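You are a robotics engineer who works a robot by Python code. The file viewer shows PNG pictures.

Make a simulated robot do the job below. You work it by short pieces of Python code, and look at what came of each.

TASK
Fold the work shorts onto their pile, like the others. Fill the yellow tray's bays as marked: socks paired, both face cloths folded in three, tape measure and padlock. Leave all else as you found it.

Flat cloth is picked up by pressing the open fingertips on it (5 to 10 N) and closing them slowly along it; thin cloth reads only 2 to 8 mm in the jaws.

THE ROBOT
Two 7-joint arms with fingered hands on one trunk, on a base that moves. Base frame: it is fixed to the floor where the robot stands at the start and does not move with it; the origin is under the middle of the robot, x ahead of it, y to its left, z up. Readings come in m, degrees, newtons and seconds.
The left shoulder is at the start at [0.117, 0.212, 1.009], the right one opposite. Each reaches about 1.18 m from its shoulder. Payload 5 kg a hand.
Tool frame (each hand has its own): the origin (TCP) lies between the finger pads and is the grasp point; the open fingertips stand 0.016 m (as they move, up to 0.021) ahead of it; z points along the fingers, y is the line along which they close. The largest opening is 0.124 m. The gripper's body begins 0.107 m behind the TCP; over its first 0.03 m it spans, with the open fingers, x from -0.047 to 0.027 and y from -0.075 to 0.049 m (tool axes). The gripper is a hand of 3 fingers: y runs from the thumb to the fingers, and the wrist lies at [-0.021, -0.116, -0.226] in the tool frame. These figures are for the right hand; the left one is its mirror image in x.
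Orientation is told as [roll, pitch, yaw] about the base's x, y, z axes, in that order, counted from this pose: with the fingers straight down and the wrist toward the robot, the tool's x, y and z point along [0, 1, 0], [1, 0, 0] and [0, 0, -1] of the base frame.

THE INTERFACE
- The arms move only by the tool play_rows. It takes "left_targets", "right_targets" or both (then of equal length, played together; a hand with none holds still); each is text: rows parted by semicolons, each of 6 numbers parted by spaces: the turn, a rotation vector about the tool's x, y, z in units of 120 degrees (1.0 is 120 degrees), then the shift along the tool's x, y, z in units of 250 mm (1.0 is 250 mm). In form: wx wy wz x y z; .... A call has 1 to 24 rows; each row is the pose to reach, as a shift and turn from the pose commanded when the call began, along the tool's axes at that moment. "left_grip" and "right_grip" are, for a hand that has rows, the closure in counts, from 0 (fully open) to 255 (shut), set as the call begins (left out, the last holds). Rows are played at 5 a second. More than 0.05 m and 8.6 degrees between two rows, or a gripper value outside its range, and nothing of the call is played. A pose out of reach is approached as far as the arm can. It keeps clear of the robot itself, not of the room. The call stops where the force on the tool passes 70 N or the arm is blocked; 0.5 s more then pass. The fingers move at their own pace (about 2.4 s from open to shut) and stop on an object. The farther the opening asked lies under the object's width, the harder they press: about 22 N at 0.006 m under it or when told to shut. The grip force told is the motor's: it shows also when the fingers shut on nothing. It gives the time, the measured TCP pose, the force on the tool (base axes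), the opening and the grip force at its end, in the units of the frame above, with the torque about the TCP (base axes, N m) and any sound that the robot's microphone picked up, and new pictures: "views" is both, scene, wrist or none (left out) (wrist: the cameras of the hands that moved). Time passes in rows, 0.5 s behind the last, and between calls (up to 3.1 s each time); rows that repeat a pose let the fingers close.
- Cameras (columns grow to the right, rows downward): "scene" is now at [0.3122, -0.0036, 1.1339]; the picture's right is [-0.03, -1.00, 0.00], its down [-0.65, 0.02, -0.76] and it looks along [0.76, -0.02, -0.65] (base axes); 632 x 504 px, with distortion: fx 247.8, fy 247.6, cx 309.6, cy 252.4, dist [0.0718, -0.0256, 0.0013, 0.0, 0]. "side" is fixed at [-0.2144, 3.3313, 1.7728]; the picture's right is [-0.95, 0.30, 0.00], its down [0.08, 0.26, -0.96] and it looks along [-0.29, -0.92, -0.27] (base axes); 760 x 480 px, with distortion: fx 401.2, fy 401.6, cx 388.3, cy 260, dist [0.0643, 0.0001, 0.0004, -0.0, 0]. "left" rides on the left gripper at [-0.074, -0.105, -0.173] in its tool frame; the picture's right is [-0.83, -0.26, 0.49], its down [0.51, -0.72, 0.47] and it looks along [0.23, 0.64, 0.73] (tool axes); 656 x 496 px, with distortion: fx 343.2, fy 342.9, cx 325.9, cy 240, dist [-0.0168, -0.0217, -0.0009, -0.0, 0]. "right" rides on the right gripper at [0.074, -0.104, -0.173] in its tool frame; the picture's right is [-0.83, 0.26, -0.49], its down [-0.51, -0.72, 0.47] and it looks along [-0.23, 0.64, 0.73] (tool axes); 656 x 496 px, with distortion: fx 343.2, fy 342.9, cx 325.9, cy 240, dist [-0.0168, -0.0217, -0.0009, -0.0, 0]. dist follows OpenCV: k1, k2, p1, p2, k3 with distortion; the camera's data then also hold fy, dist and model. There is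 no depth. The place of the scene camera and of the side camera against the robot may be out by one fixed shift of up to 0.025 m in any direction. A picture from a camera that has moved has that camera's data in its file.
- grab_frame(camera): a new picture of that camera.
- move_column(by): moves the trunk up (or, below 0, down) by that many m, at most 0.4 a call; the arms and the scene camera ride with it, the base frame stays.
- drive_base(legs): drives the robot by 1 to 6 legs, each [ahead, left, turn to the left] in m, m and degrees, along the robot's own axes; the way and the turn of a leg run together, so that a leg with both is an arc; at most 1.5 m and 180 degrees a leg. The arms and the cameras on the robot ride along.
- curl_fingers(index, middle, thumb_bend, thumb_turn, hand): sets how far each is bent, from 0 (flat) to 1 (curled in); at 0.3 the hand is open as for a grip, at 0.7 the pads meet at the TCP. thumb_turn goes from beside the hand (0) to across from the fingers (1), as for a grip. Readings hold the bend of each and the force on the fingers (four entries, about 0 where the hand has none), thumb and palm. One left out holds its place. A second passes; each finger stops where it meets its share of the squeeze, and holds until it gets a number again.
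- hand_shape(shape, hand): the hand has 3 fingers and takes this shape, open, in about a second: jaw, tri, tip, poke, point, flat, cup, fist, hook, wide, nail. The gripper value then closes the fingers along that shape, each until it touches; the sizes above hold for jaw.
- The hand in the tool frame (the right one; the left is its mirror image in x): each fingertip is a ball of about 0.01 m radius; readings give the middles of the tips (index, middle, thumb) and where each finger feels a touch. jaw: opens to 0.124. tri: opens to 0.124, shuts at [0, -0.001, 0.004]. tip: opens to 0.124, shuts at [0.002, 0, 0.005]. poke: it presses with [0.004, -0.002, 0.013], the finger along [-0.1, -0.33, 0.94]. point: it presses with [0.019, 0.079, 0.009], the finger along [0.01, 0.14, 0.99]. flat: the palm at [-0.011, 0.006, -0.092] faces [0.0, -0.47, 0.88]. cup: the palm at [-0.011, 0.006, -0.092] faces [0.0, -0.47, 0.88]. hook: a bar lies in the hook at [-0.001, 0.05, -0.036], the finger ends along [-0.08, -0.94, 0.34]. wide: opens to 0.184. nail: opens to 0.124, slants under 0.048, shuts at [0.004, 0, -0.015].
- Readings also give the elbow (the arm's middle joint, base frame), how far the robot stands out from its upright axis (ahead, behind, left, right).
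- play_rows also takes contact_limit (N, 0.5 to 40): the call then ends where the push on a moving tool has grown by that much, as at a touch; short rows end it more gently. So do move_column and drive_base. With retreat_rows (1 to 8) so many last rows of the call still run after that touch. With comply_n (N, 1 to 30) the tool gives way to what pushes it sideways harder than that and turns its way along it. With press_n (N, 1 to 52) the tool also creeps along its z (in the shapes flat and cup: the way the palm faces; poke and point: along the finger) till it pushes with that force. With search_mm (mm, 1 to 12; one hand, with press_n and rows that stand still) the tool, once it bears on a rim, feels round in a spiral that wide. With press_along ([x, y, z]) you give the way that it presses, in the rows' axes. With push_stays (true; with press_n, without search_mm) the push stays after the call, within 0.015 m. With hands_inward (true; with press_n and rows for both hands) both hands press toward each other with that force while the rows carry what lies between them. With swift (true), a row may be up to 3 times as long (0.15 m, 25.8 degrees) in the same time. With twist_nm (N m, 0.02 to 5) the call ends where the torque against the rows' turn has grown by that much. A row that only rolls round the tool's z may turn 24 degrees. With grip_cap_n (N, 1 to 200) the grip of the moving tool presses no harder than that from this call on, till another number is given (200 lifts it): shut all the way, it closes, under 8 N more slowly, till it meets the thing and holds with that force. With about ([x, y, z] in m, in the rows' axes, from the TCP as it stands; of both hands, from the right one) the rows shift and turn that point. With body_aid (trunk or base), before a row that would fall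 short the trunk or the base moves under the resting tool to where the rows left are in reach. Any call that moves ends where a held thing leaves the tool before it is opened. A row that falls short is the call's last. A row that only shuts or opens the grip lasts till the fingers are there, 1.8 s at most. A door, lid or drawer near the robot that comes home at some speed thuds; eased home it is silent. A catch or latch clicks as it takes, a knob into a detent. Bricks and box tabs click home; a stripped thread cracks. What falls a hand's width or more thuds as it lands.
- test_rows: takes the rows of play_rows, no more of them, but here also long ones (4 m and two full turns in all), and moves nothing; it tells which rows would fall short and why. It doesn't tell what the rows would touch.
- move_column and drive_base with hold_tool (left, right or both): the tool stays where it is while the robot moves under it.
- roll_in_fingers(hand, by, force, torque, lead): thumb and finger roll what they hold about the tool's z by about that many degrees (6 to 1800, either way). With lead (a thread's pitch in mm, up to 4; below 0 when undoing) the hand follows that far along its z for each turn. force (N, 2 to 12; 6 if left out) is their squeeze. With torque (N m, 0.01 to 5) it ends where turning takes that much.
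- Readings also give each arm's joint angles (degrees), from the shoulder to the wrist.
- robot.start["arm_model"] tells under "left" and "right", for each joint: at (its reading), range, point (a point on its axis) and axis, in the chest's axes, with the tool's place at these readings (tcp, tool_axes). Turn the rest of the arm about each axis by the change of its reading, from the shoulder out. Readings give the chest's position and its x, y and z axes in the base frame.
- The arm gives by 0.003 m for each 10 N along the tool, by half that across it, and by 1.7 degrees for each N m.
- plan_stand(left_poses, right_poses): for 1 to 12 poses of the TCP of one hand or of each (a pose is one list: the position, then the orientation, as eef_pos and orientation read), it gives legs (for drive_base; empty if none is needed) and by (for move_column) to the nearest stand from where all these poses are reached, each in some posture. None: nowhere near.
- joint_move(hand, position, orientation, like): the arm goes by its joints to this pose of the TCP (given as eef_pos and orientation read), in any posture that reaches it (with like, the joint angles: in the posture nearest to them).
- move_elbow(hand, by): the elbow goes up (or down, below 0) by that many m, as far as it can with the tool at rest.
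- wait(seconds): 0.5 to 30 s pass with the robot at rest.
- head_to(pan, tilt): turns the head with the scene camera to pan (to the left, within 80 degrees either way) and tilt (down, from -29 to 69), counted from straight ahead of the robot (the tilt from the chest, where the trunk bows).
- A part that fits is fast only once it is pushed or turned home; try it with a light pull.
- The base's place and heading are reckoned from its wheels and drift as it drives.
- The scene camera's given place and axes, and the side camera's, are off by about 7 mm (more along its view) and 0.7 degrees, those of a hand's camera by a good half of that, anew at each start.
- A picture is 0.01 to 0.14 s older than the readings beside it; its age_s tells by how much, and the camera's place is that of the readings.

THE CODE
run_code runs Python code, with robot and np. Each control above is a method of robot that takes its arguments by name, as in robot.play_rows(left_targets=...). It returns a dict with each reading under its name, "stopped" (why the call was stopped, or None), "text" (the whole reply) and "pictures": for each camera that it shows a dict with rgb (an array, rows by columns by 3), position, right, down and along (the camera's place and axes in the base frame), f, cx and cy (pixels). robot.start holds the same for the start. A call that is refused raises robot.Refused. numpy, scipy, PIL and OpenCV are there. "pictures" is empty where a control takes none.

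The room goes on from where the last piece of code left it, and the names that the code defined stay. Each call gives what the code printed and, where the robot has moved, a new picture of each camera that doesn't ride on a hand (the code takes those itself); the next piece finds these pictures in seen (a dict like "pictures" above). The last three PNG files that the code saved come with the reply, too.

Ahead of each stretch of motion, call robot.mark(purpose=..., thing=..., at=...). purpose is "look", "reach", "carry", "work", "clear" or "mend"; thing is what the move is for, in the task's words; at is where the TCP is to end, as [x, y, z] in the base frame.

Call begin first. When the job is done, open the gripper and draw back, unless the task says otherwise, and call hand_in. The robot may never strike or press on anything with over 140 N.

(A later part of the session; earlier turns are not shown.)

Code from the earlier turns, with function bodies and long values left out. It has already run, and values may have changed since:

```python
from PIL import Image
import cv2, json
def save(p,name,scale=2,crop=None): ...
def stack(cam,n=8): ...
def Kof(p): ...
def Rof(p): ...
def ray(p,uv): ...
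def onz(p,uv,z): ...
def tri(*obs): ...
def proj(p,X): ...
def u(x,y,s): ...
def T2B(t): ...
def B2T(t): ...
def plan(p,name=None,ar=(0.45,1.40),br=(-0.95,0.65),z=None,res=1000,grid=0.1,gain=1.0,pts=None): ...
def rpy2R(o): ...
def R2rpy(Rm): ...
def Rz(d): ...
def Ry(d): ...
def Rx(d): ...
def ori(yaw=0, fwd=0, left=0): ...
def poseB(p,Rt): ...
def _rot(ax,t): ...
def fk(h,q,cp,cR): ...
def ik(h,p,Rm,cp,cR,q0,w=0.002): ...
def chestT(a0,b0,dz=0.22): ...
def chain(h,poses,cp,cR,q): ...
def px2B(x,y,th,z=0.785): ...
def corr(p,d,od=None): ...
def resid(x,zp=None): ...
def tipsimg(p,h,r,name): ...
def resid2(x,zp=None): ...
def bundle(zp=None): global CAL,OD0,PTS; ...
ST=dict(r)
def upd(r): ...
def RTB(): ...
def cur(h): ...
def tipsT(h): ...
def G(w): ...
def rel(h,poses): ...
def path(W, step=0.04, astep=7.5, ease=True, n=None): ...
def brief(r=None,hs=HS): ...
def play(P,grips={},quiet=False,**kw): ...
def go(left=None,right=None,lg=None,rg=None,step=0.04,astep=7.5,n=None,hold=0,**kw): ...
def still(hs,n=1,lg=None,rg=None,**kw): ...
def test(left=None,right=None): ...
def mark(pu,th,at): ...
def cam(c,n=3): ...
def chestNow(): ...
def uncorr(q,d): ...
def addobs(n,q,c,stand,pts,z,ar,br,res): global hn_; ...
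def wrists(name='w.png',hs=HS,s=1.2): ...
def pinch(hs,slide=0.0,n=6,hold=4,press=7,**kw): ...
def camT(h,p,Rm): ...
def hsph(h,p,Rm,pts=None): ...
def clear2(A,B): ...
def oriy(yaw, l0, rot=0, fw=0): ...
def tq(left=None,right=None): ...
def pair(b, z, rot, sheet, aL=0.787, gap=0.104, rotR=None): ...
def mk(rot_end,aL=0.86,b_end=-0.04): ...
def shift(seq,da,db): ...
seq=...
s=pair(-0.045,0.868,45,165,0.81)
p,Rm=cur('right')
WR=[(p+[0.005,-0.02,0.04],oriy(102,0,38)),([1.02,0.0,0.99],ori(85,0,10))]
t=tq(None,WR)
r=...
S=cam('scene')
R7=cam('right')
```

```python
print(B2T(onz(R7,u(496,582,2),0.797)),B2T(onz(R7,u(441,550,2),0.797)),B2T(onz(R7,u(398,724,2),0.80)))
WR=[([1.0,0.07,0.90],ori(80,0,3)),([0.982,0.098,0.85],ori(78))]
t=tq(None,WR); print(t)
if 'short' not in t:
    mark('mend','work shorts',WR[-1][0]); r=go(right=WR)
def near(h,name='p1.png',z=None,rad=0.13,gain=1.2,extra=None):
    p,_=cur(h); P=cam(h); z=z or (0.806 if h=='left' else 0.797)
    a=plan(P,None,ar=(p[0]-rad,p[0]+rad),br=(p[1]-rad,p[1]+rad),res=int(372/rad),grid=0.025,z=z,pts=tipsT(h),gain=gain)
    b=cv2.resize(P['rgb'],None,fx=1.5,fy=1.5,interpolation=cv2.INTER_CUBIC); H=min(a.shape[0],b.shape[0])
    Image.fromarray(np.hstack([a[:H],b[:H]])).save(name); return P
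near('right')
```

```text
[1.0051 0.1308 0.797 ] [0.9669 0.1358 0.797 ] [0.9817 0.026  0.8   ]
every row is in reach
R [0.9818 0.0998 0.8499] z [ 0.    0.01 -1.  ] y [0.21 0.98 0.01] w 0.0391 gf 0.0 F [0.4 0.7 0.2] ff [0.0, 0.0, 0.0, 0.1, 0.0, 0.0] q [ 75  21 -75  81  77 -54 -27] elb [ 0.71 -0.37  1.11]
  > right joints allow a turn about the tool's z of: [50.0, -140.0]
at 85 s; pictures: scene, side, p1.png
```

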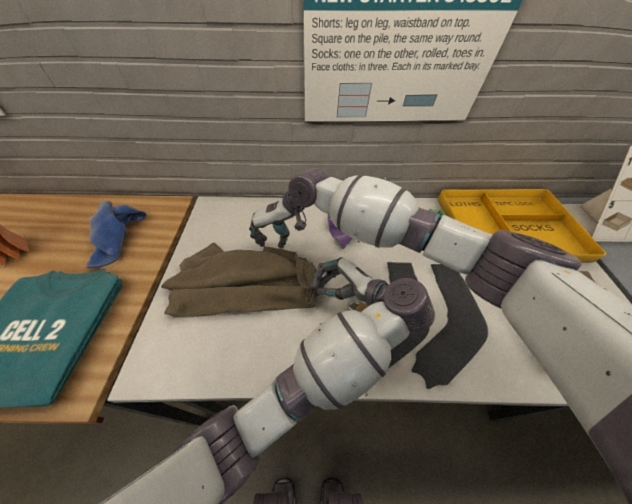

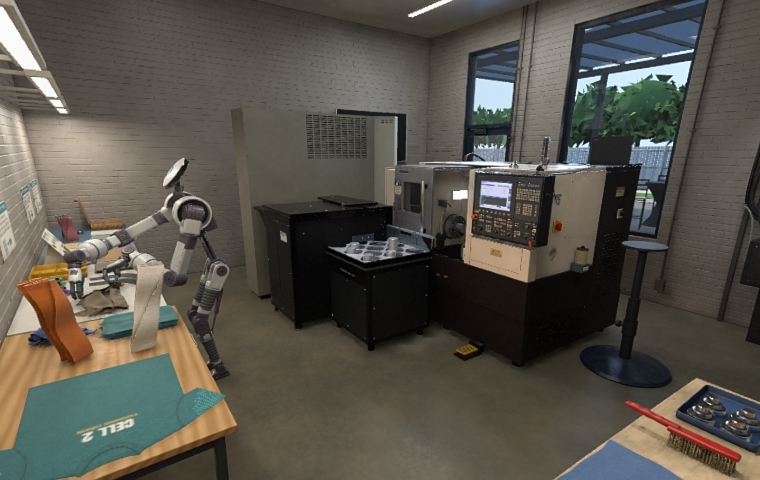

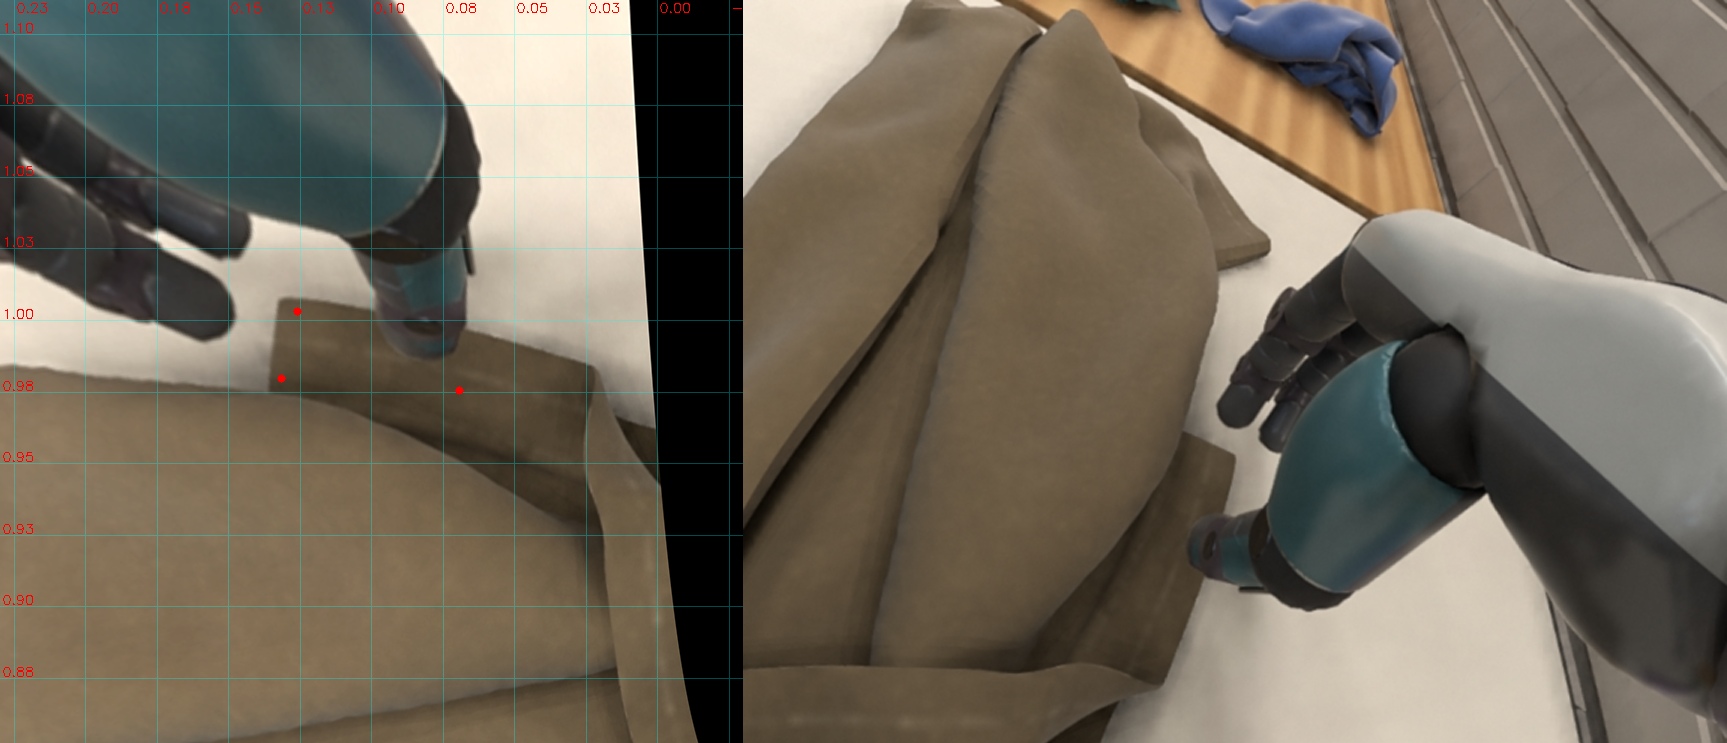

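```python
def grab(hs,targets,slide=0.0,press=7,n=4,nset=6):
    go(**{h:[t] for h,t in zip(hs,targets)},step=0.018,quiet=True)
    r=still(hs,nset,press_n=press,quiet=True); print('contact',[cur(h)[0].round(4) for h in hs],[round(ST[h+'_contact_force'][2],1) for h in hs])
    return pinch(hs,slide,n=n,hold=4,press=press)
mark('mend','work shorts',[0.98,0.094,0.812])
r=grab(['right'],[([0.981,0.094,0.822],ori(78))],slide=-0.012)
WR=[([0.99,0.078,0.86],ori(72)),([1.03,0.04,0.91],ori(45,5))]
t=tq(None,WR); print(t)
if 'short' not in t:
    mark('mend','work shorts',WR[-1][0]); r=go(right=WR,step=0.025)
def look(ar=(0.5,1.3),br=(-0.3,0.55),z=None,res=1400,name='p1.png',gain=1.3,n=3,pts=None):
    global S
    S=cam('scene',n); plan(S,name,ar=ar,br=br,res=res,grid=0.05,gain=gain,z=z,pts=pts); return S
look(); wrists(hs=['right'],s=1.5)
```

```text
contact [array([0.9812, 0.094 , 0.8114])] [6.6]
R [0.9795 0.082  0.8118] z [ 0.01  0.   -1.  ] y [0.21 0.98 0.  ] w 0.0 gf 22.1 F [-0.3  1.1  6.2] ff [0.0, 0.0, 0.1, 0.0, 0.0, 0.1] q [ 72  22 -75  80  77 -52 -30] elb [ 0.7  -0.38  1.09]
  > left_mean force: [0.05, 0.57, -0.73]
  > right_mean force: [0.0, 1.57, 7.6]
  > right joints allow a turn about the tool's z of: [30.0, -140.0]
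every row is in reach
R [1.0306 0.0403 0.9076] z [ 0.08 -0.   -1.  ] y [0.7  0.71 0.06] w 0.0 gf 22.5 F [-0.2  0.6 -0.3] ff [0.0, 0.0, 0.0, 0.0, 0.0, 0.1] q [ 74  28 -70  92  48 -56  17] elb [ 0.69 -0.42  1.11]
  > right joints allow a turn about the tool's z of: [50.0, -170.0]
at 92 s; pictures: scene, side, p1.png, w.png
```

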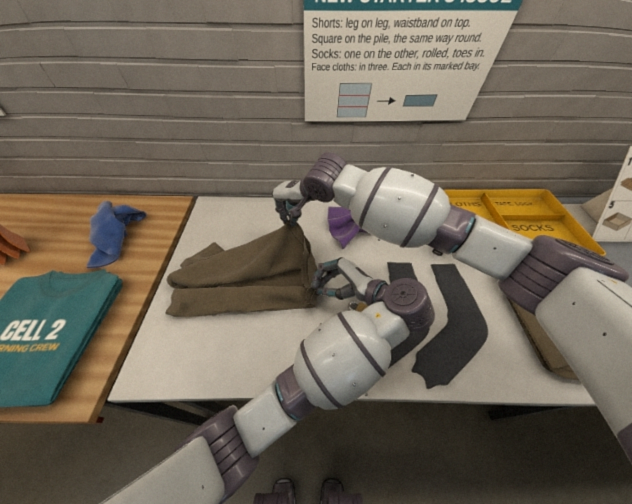

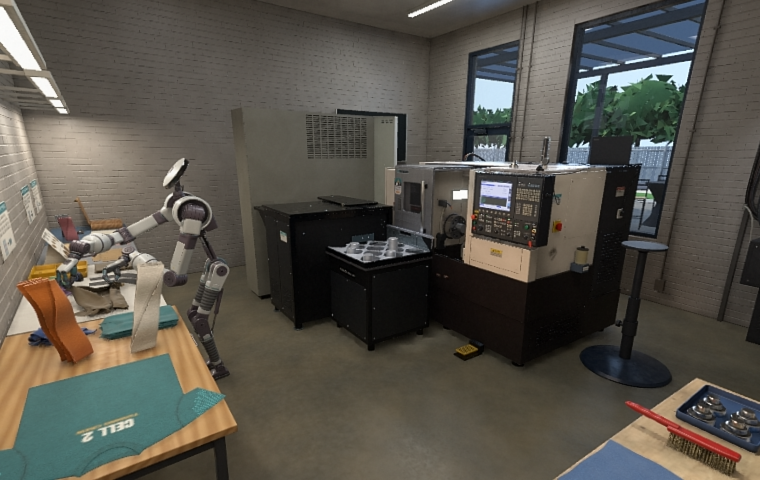

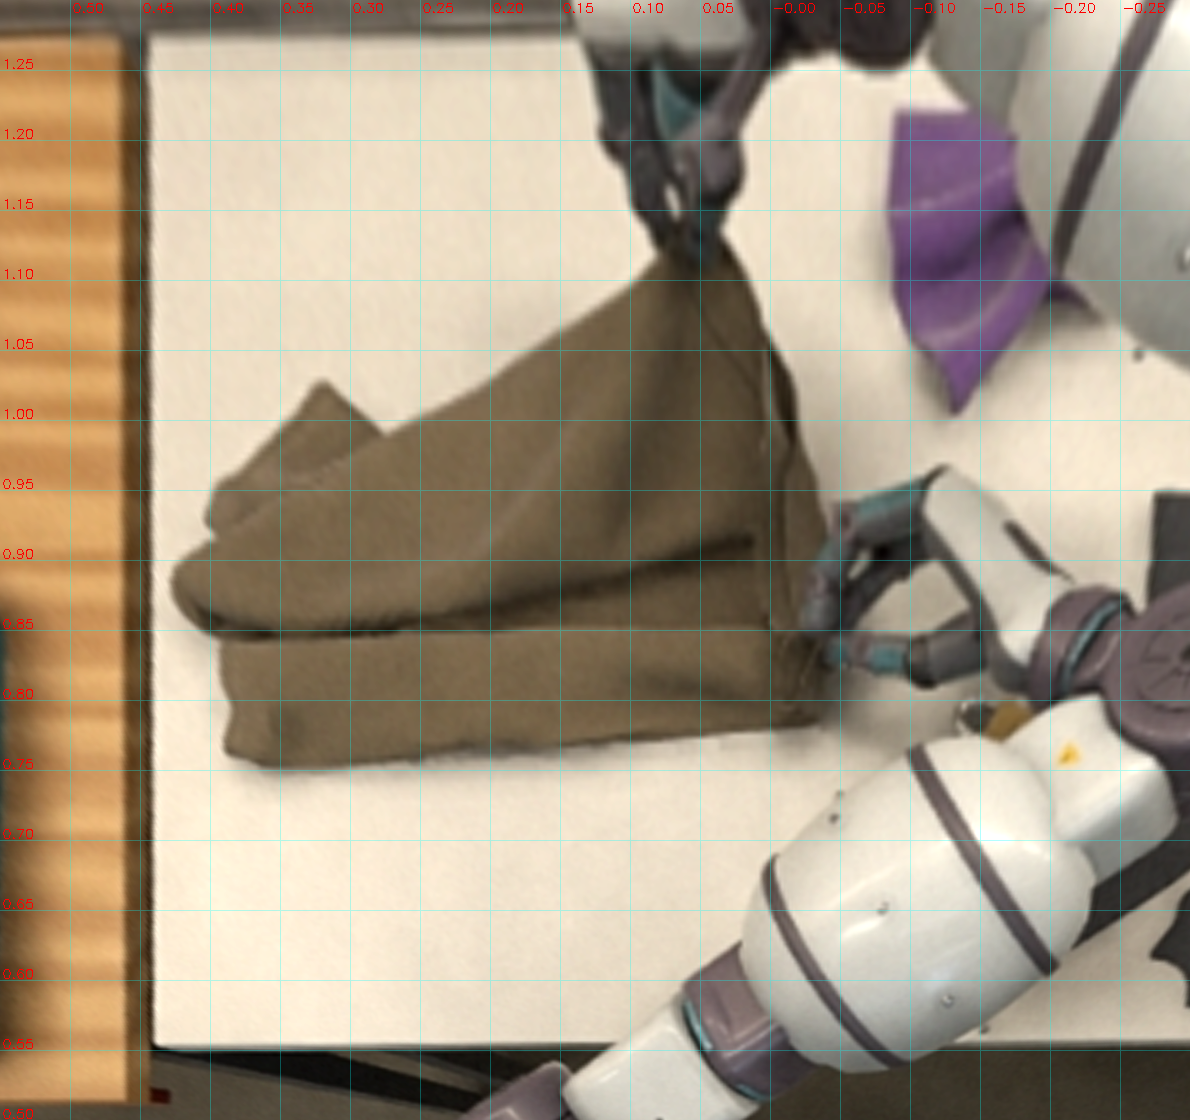

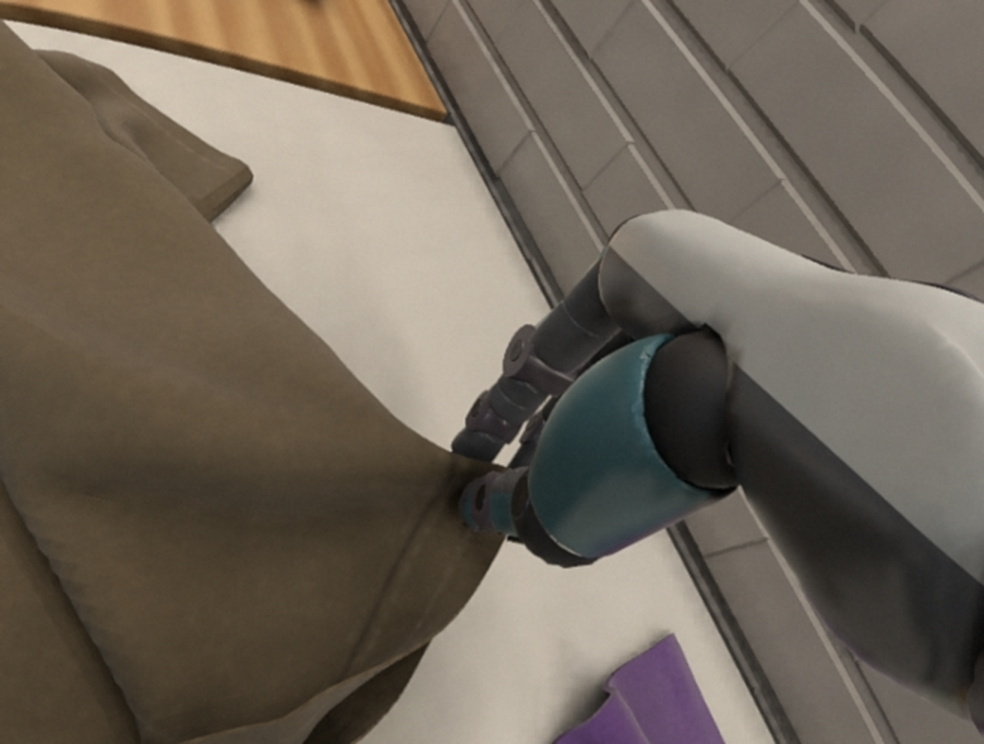

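```python
WR=[([1.06,-0.005,0.89],ori(25,3)),([1.075,-0.035,0.845],ori(8,0))]
WL=[([0.80,-0.045,0.868],oriy(15,0,47)),([0.785,-0.05,0.86],oriy(12,0,50))]
t=tq(WL,WR); print(t)
if 'short' not in t:
    mark('mend','work shorts',WR[-1][0]); r=go(left=WL,right=WR,step=0.02)
look(); wrists()
```

```text
every row is in reach
L [ 0.7872 -0.05    0.8611] z [ 0.    0.77 -0.64] y [0.98 0.13 0.17] w 0.0048 gf 22.3 F [ 8.7  0.5 -0.7] ff [0.0, 0.1, 0.0, 0.0, 0.1, 0.0] q [  30   -3  -57  101  -61 -115   22] elb [0.45 0.14 0.88]
R [ 1.0725 -0.0359  0.8443] z [-0.01  0.   -1.  ] y [ 0.99  0.14 -0.01] w 0.0 gf 22.1 F [-7.7  0.2  0.5] ff [0.0, 0.1, 0.0, 0.1, 0.1, 0.0] q [ 68  26 -66  87  28 -67  50] elb [ 0.67 -0.41  1.07]
  > left joints allow a turn about the tool's z of: [70.0, -50.0]
  > right joints allow a turn about the tool's z of: [30.0, -140.0]
at 95 s; pictures: scene, side, p1.png, w.png
```

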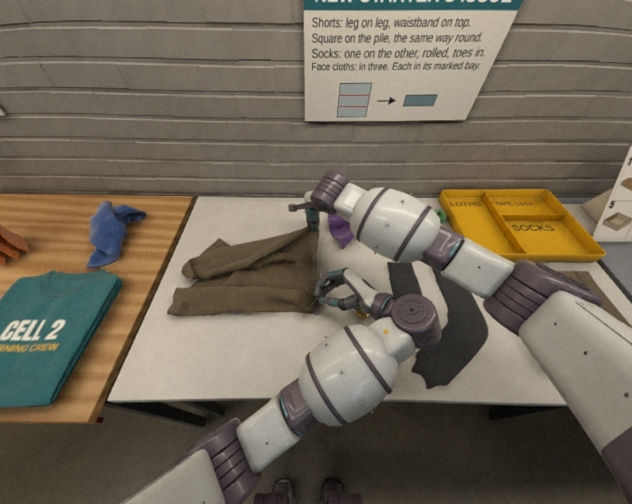

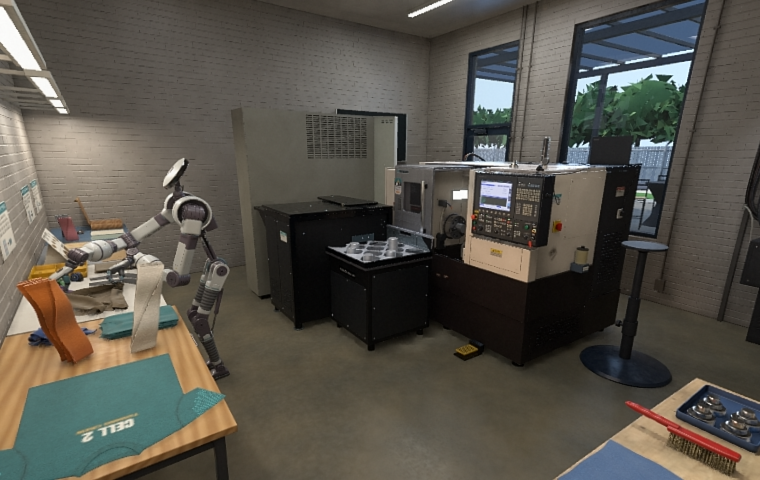

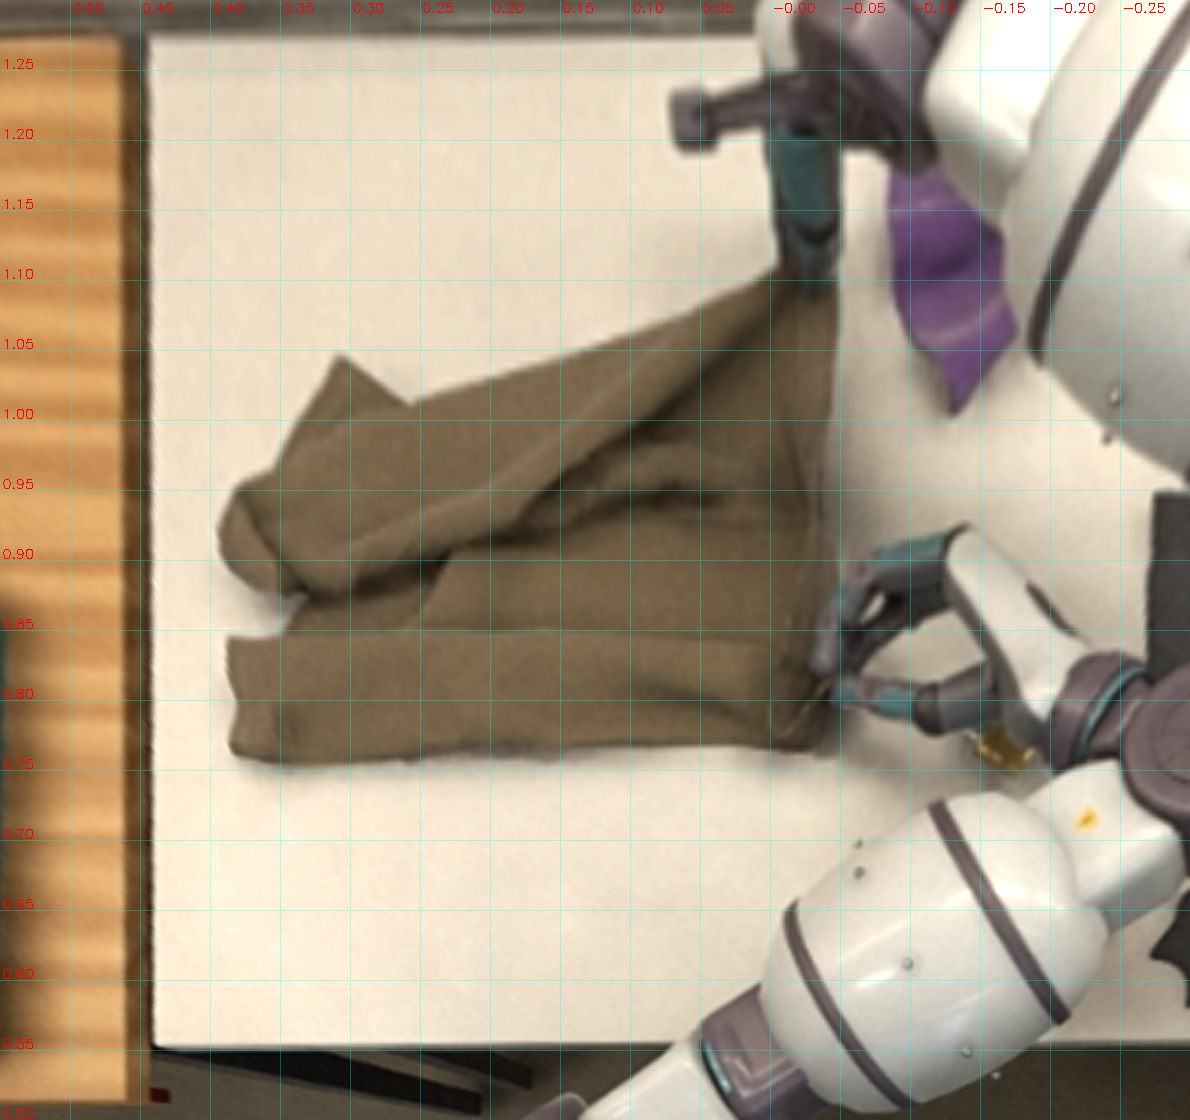

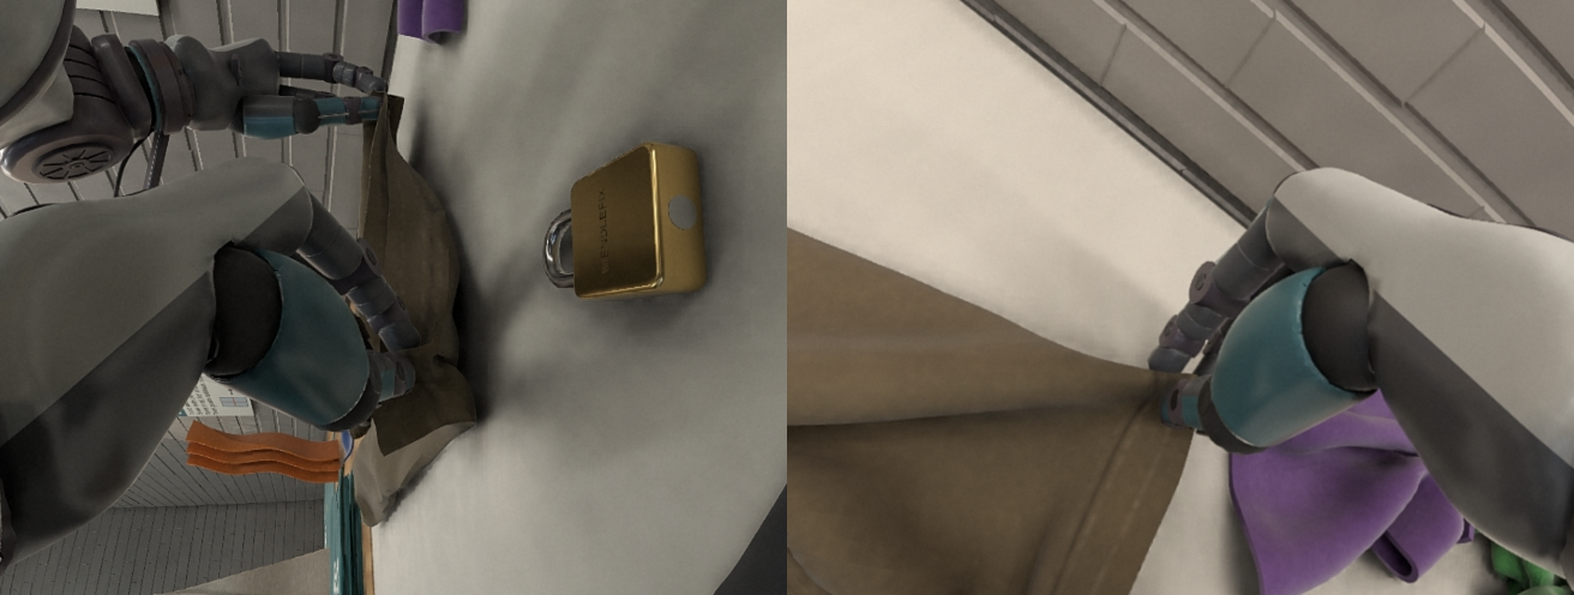

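```python
mark('mend','work shorts',[0.93,0.36,0.99])
r=go(left=[([0.795,-0.055,0.845],oriy(12,0,50))],right=[([1.072,-0.04,0.822],ori(8))],step=0.012,quiet=True)
r=still(['left'],3,lg=G(0.04),quiet=True)
WL=[([0.785,-0.07,0.885],oriy(10,0,42)),([0.79,0.08,0.97],oriy(-5,0,15)),([0.88,0.38,0.98],ori(-45,5))]
t=tq(WL); print(t)
if 'short' not in t: r=go(left=WL)
look(); L7=cam('left'); save(L7,'l.png',2); save(stack('side',4),'side.png',10,(40,260,160,335))
```

```text
every row is in reach
L [0.8814 0.3805 0.9798] z [ 0.09 -0.   -1.  ] y [ 0.7  -0.71  0.06] w 0.0408 gf 0.1 F [ 0.4 -0.2  0.2] ff [0.0, 0.0, 0.0, 0.1, 0.0, 0.1] q [ 29  30  16 111  59 -96 -38] elb [0.43 0.44 0.94]
  > left joints allow a turn about the tool's z of: [170.0, -190.0]
at 101 s; pictures: scene, side, p1.png, l.png, side.png
```

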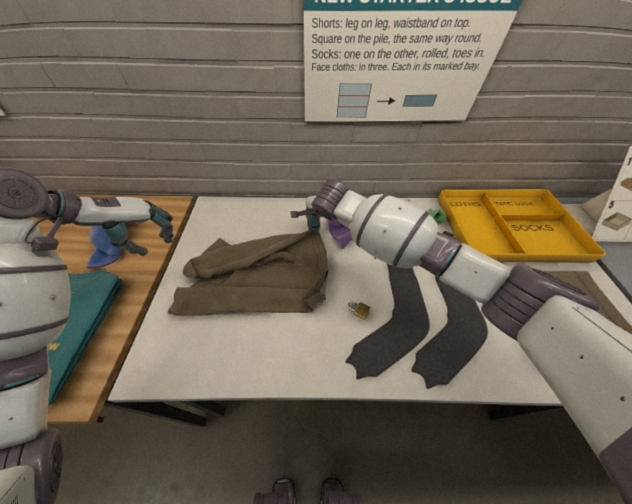

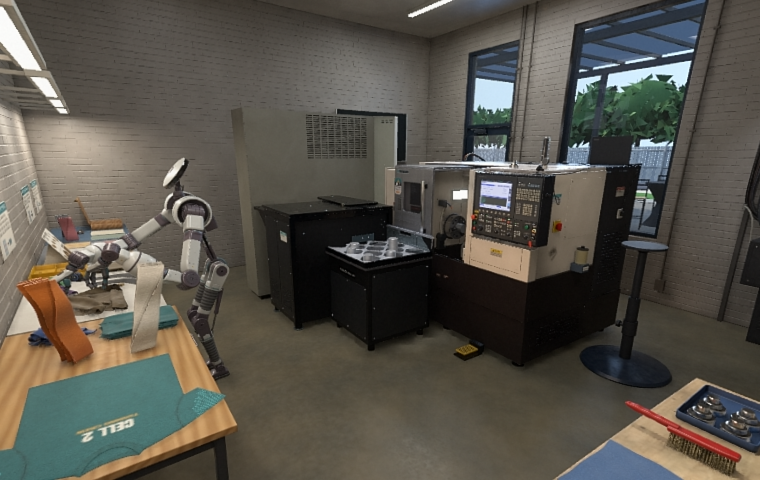

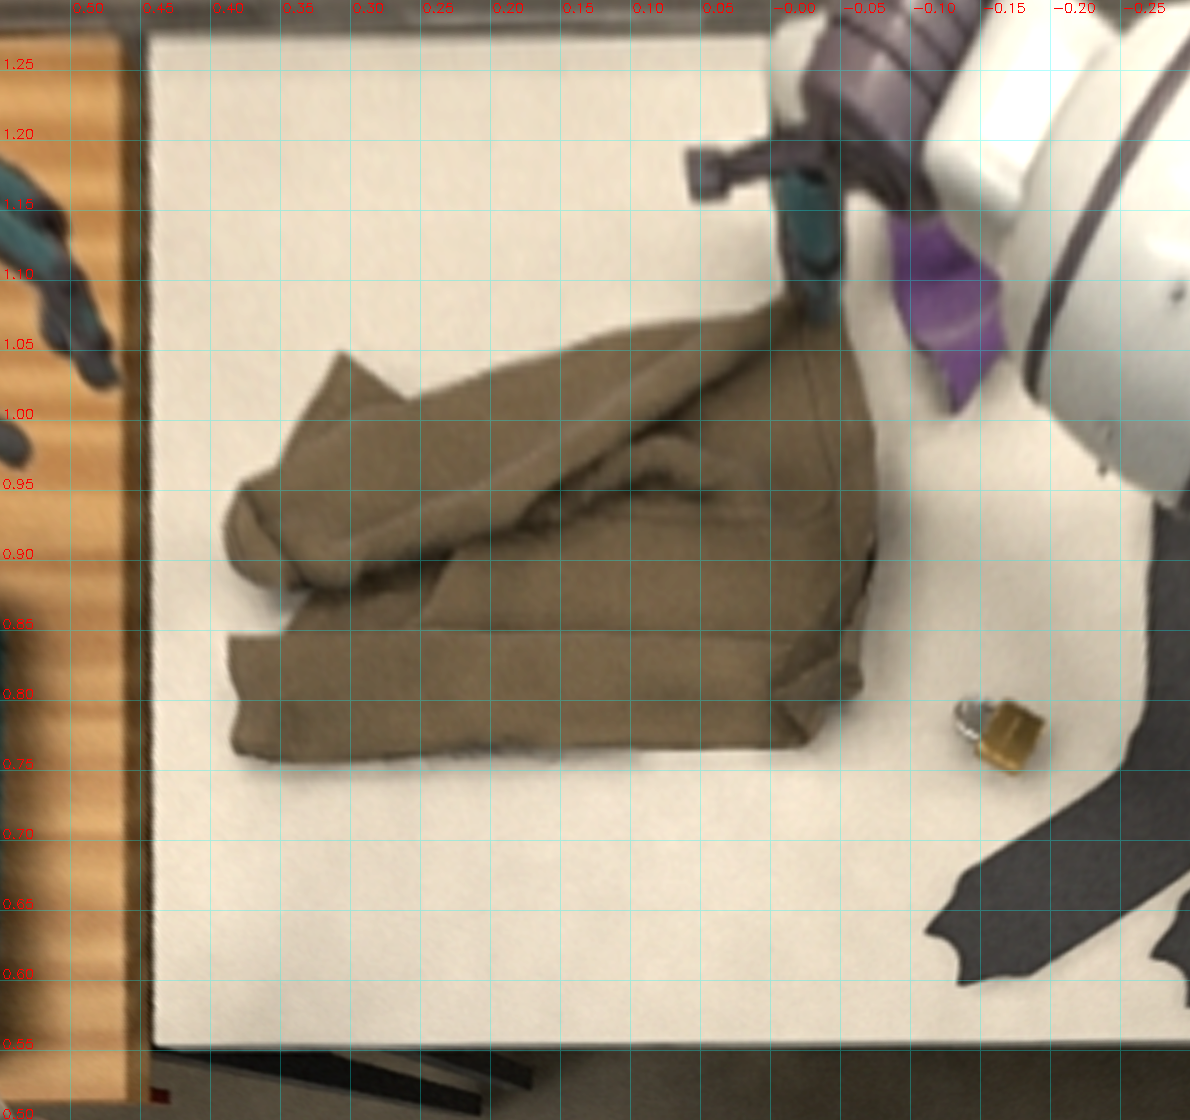

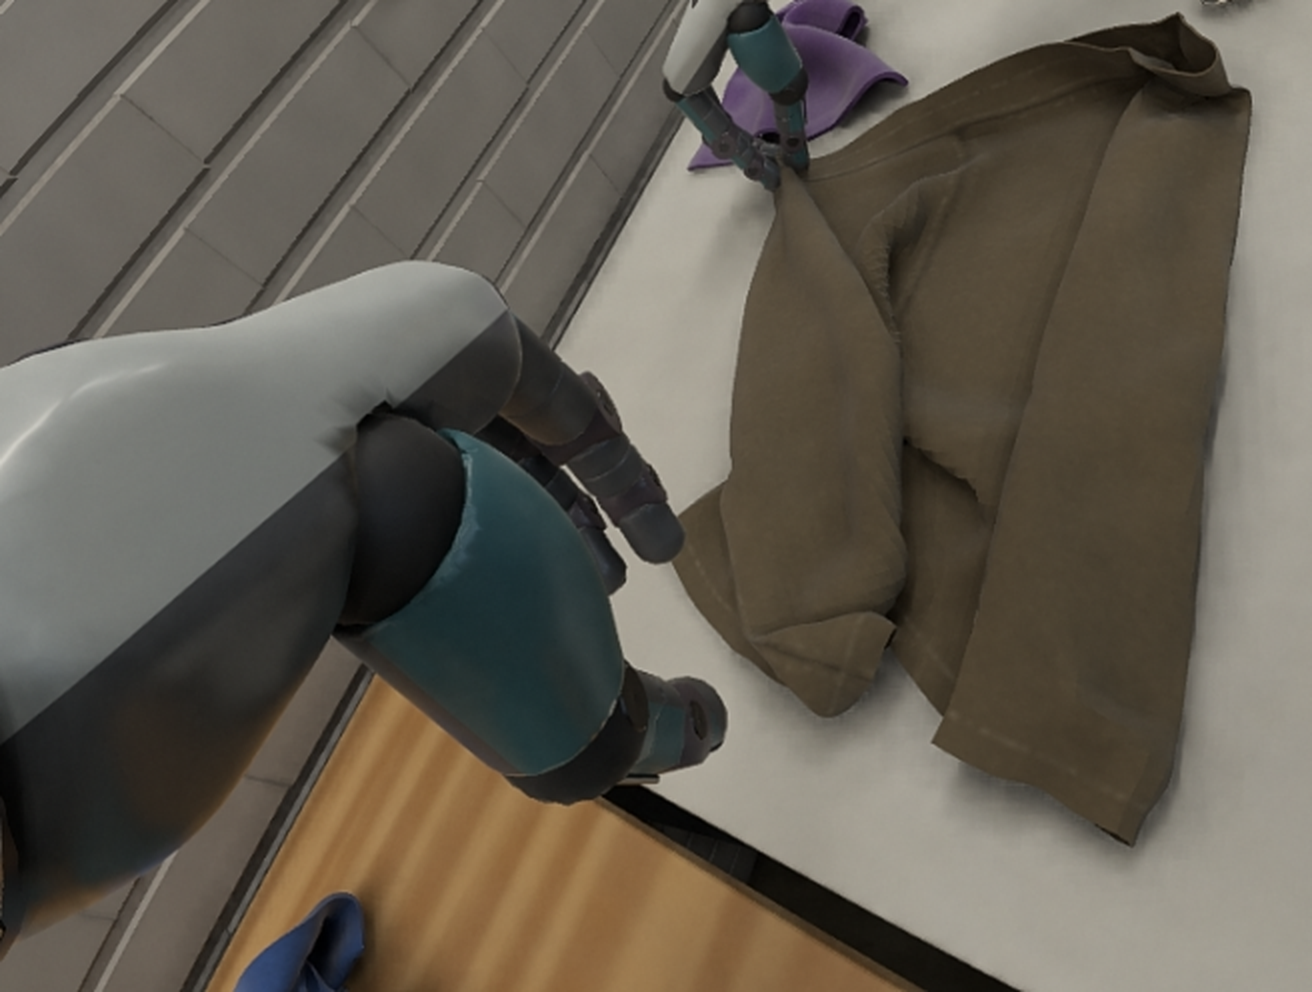

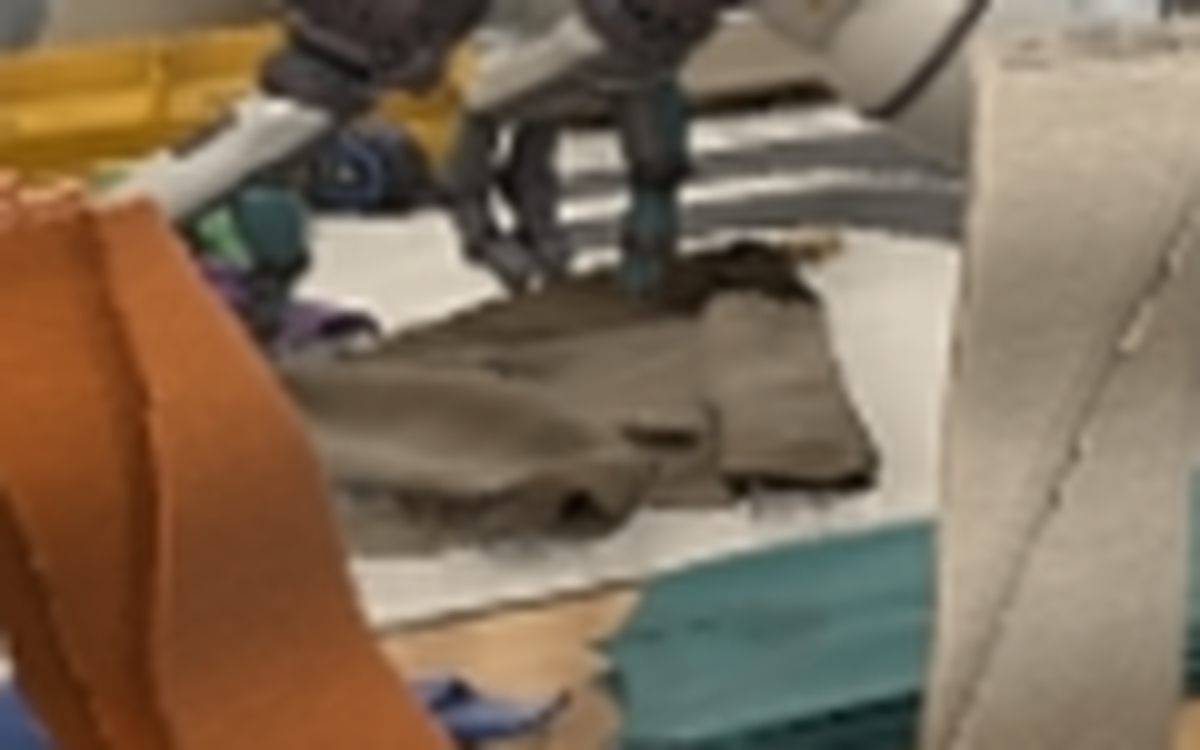

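```python
S=cam('scene',8); L7=cam('left',4)
save(S,'s.png',14,(160,230,260,320)); save(L7,'l.png',7,(320,200,520,400))
```

```text
at 101 s; pictures: s.png, l.png
```

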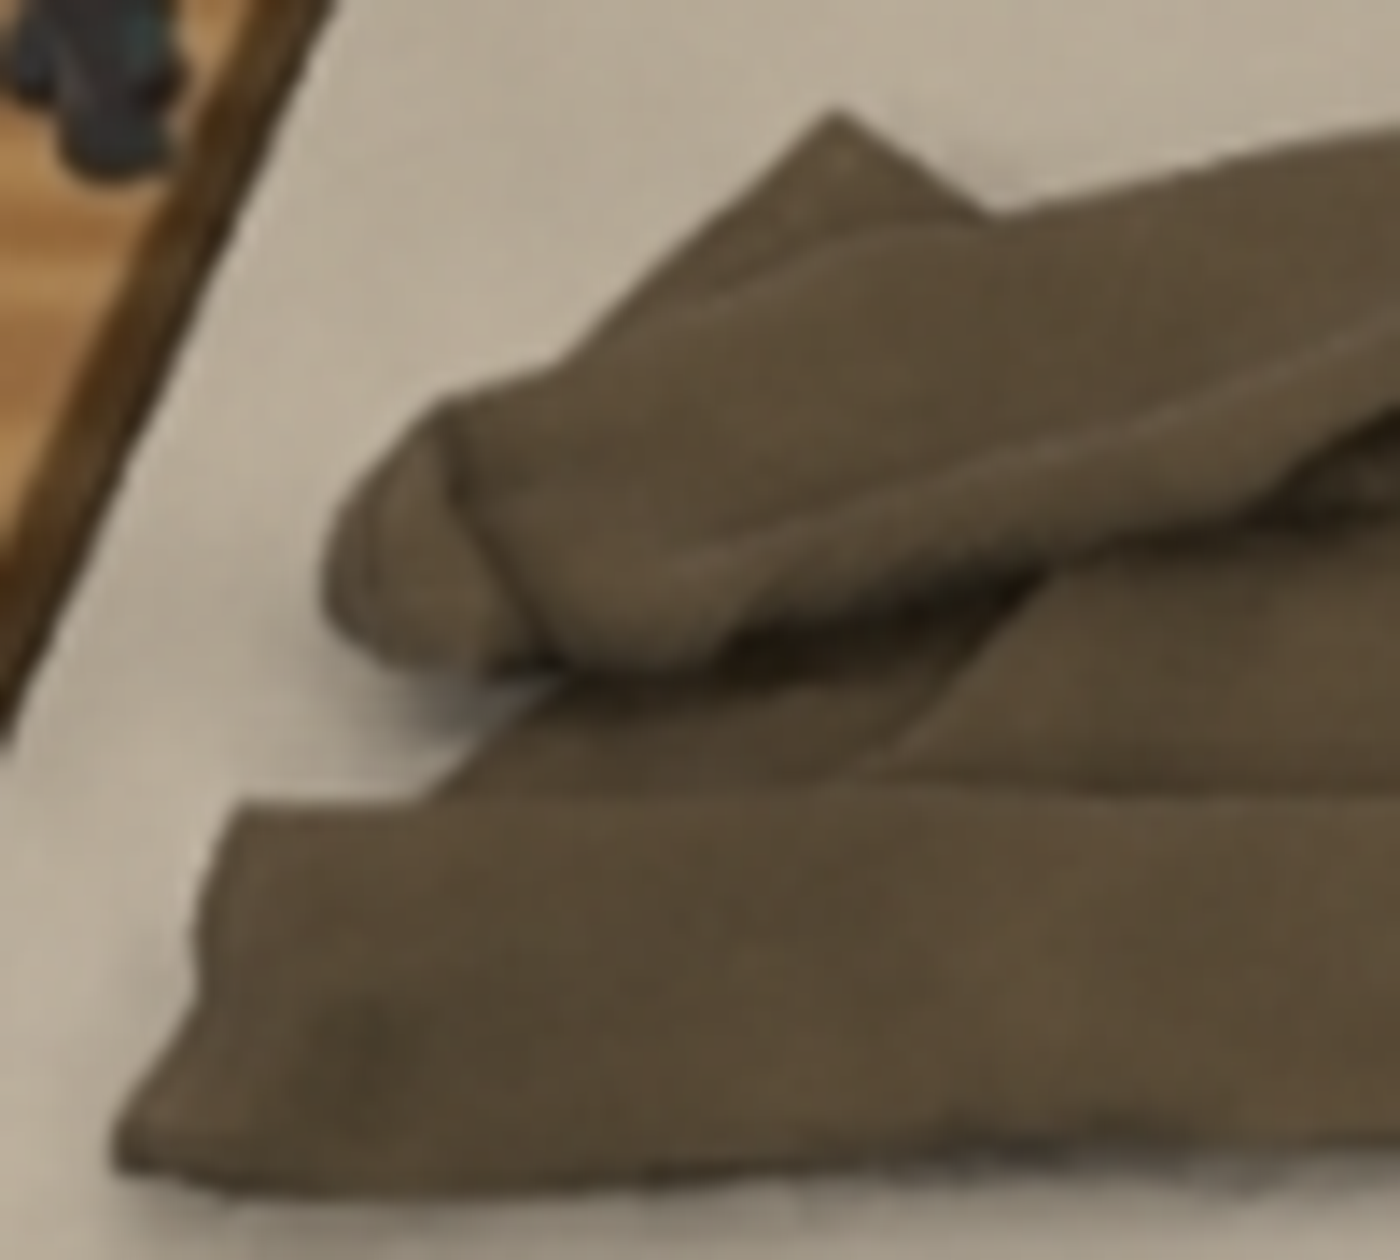

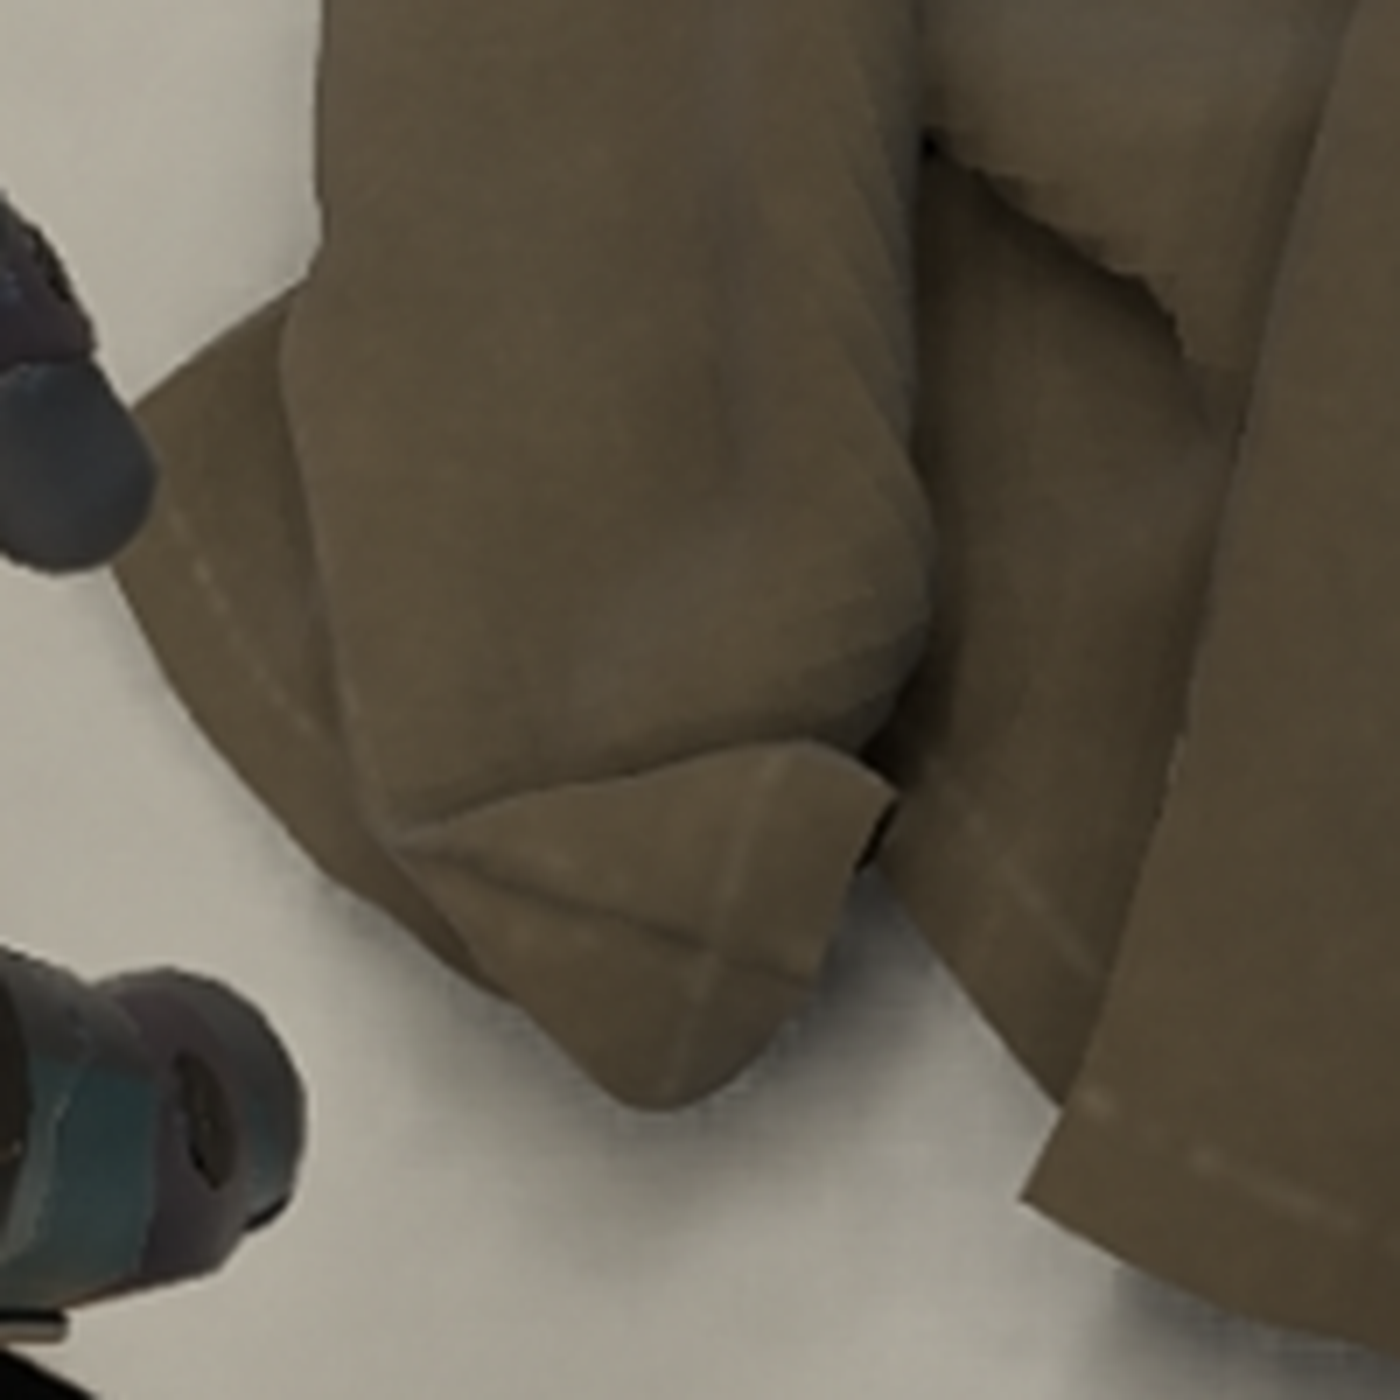

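```python
def uc(x,y,s,c): return (c[0]+(x+.5)/s-.5,c[1]+(y+.5)/s-.5)
for n,a,b in (('corner',(555,665),(897,792)),('crease',(440,405),(395,848)),('loop',(322,590),(655,1110)),('band far',(238,803),(1022,1198))):
    X,e=tri((S,uc(*a,14,(160,230))),(L7,uc(*b,7,(320,200)))); print(n,B2T(X),e)
```

```text
corner [0.8735 0.3218 0.8122] [0.0009, 0.0009]
crease [0.9296 0.3551 0.8349] [0.0025, 0.0025]
loop [0.8894 0.3749 0.8174] [0.0009, 0.0009]
band far [0.836  0.3708 0.8227] [0.0041, 0.0041]
at 101 s; pictures: none, as the robot has not moved
```

```python
WL=[([0.895,0.36,0.90],ori(-75)),([0.897,0.352,0.836],ori(-80))]
t=tq(WL); print(t)
mark('mend','work shorts',WL[-1][0])
r=go(left=WL,lg=G(0.056),step=0.025)
wrists('w0.png',['left'],1.5)
r=still(['left'],6,lg=255)
WL=[([0.91,0.35,0.88],ori(-80)),([0.98,0.34,0.97],ori(-70))]
r=go(left=WL,step=0.025)
look(); wrists(hs=['left'],s=1.5)
```

```text
every row is in reach
L [0.8962 0.3517 0.8354] z [-0.01  0.   -1.  ] y [ 0.18 -0.98 -0.  ] w 0.0541 gf 0.0 F [0.6 0.  1.1] ff [0.0, 0.0, 0.1, 0.1, 0.0, 0.0] q [ 34  34  -2  89  70 -97 -71] elb [0.47 0.46 0.97]
  > left joints allow a turn about the tool's z of: [130.0, -310.0]
L [0.8965 0.3514 0.8363] z [-0.01  0.   -1.  ] y [ 0.18 -0.98 -0.  ] w 0.0 gf 0.1 F [ 1.7 -2.3  1.1] ff [0.1, 0.1, 0.0, 0.0, 0.0, 0.0] q [ 34  34  -2  89  70 -97 -71] elb [0.47 0.46 0.97]
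  > left_mean force: [1.27, -0.67, 0.87]
  > right_mean force: [-0.49, 0.81, -0.09]
  > left joints allow a turn about the tool's z of: [130.0, -310.0]
L [0.9789 0.3403 0.9698] z [ 0.01 -0.   -1.  ] y [ 0.34 -0.94  0.01] w 0.0 gf 21.9 F [ 0.4 -0.8 -0.2] ff [0.1, 0.0, 0.0, 0.0, 0.1, 0.0] q [  48   32   -3   88   68 -100  -57] elb [0.56 0.45 1.01]
  > left joints allow a turn about the tool's z of: [130.0, -220.0]
at 108 s; pictures: scene, side, w0.png, p1.png, w.png
```

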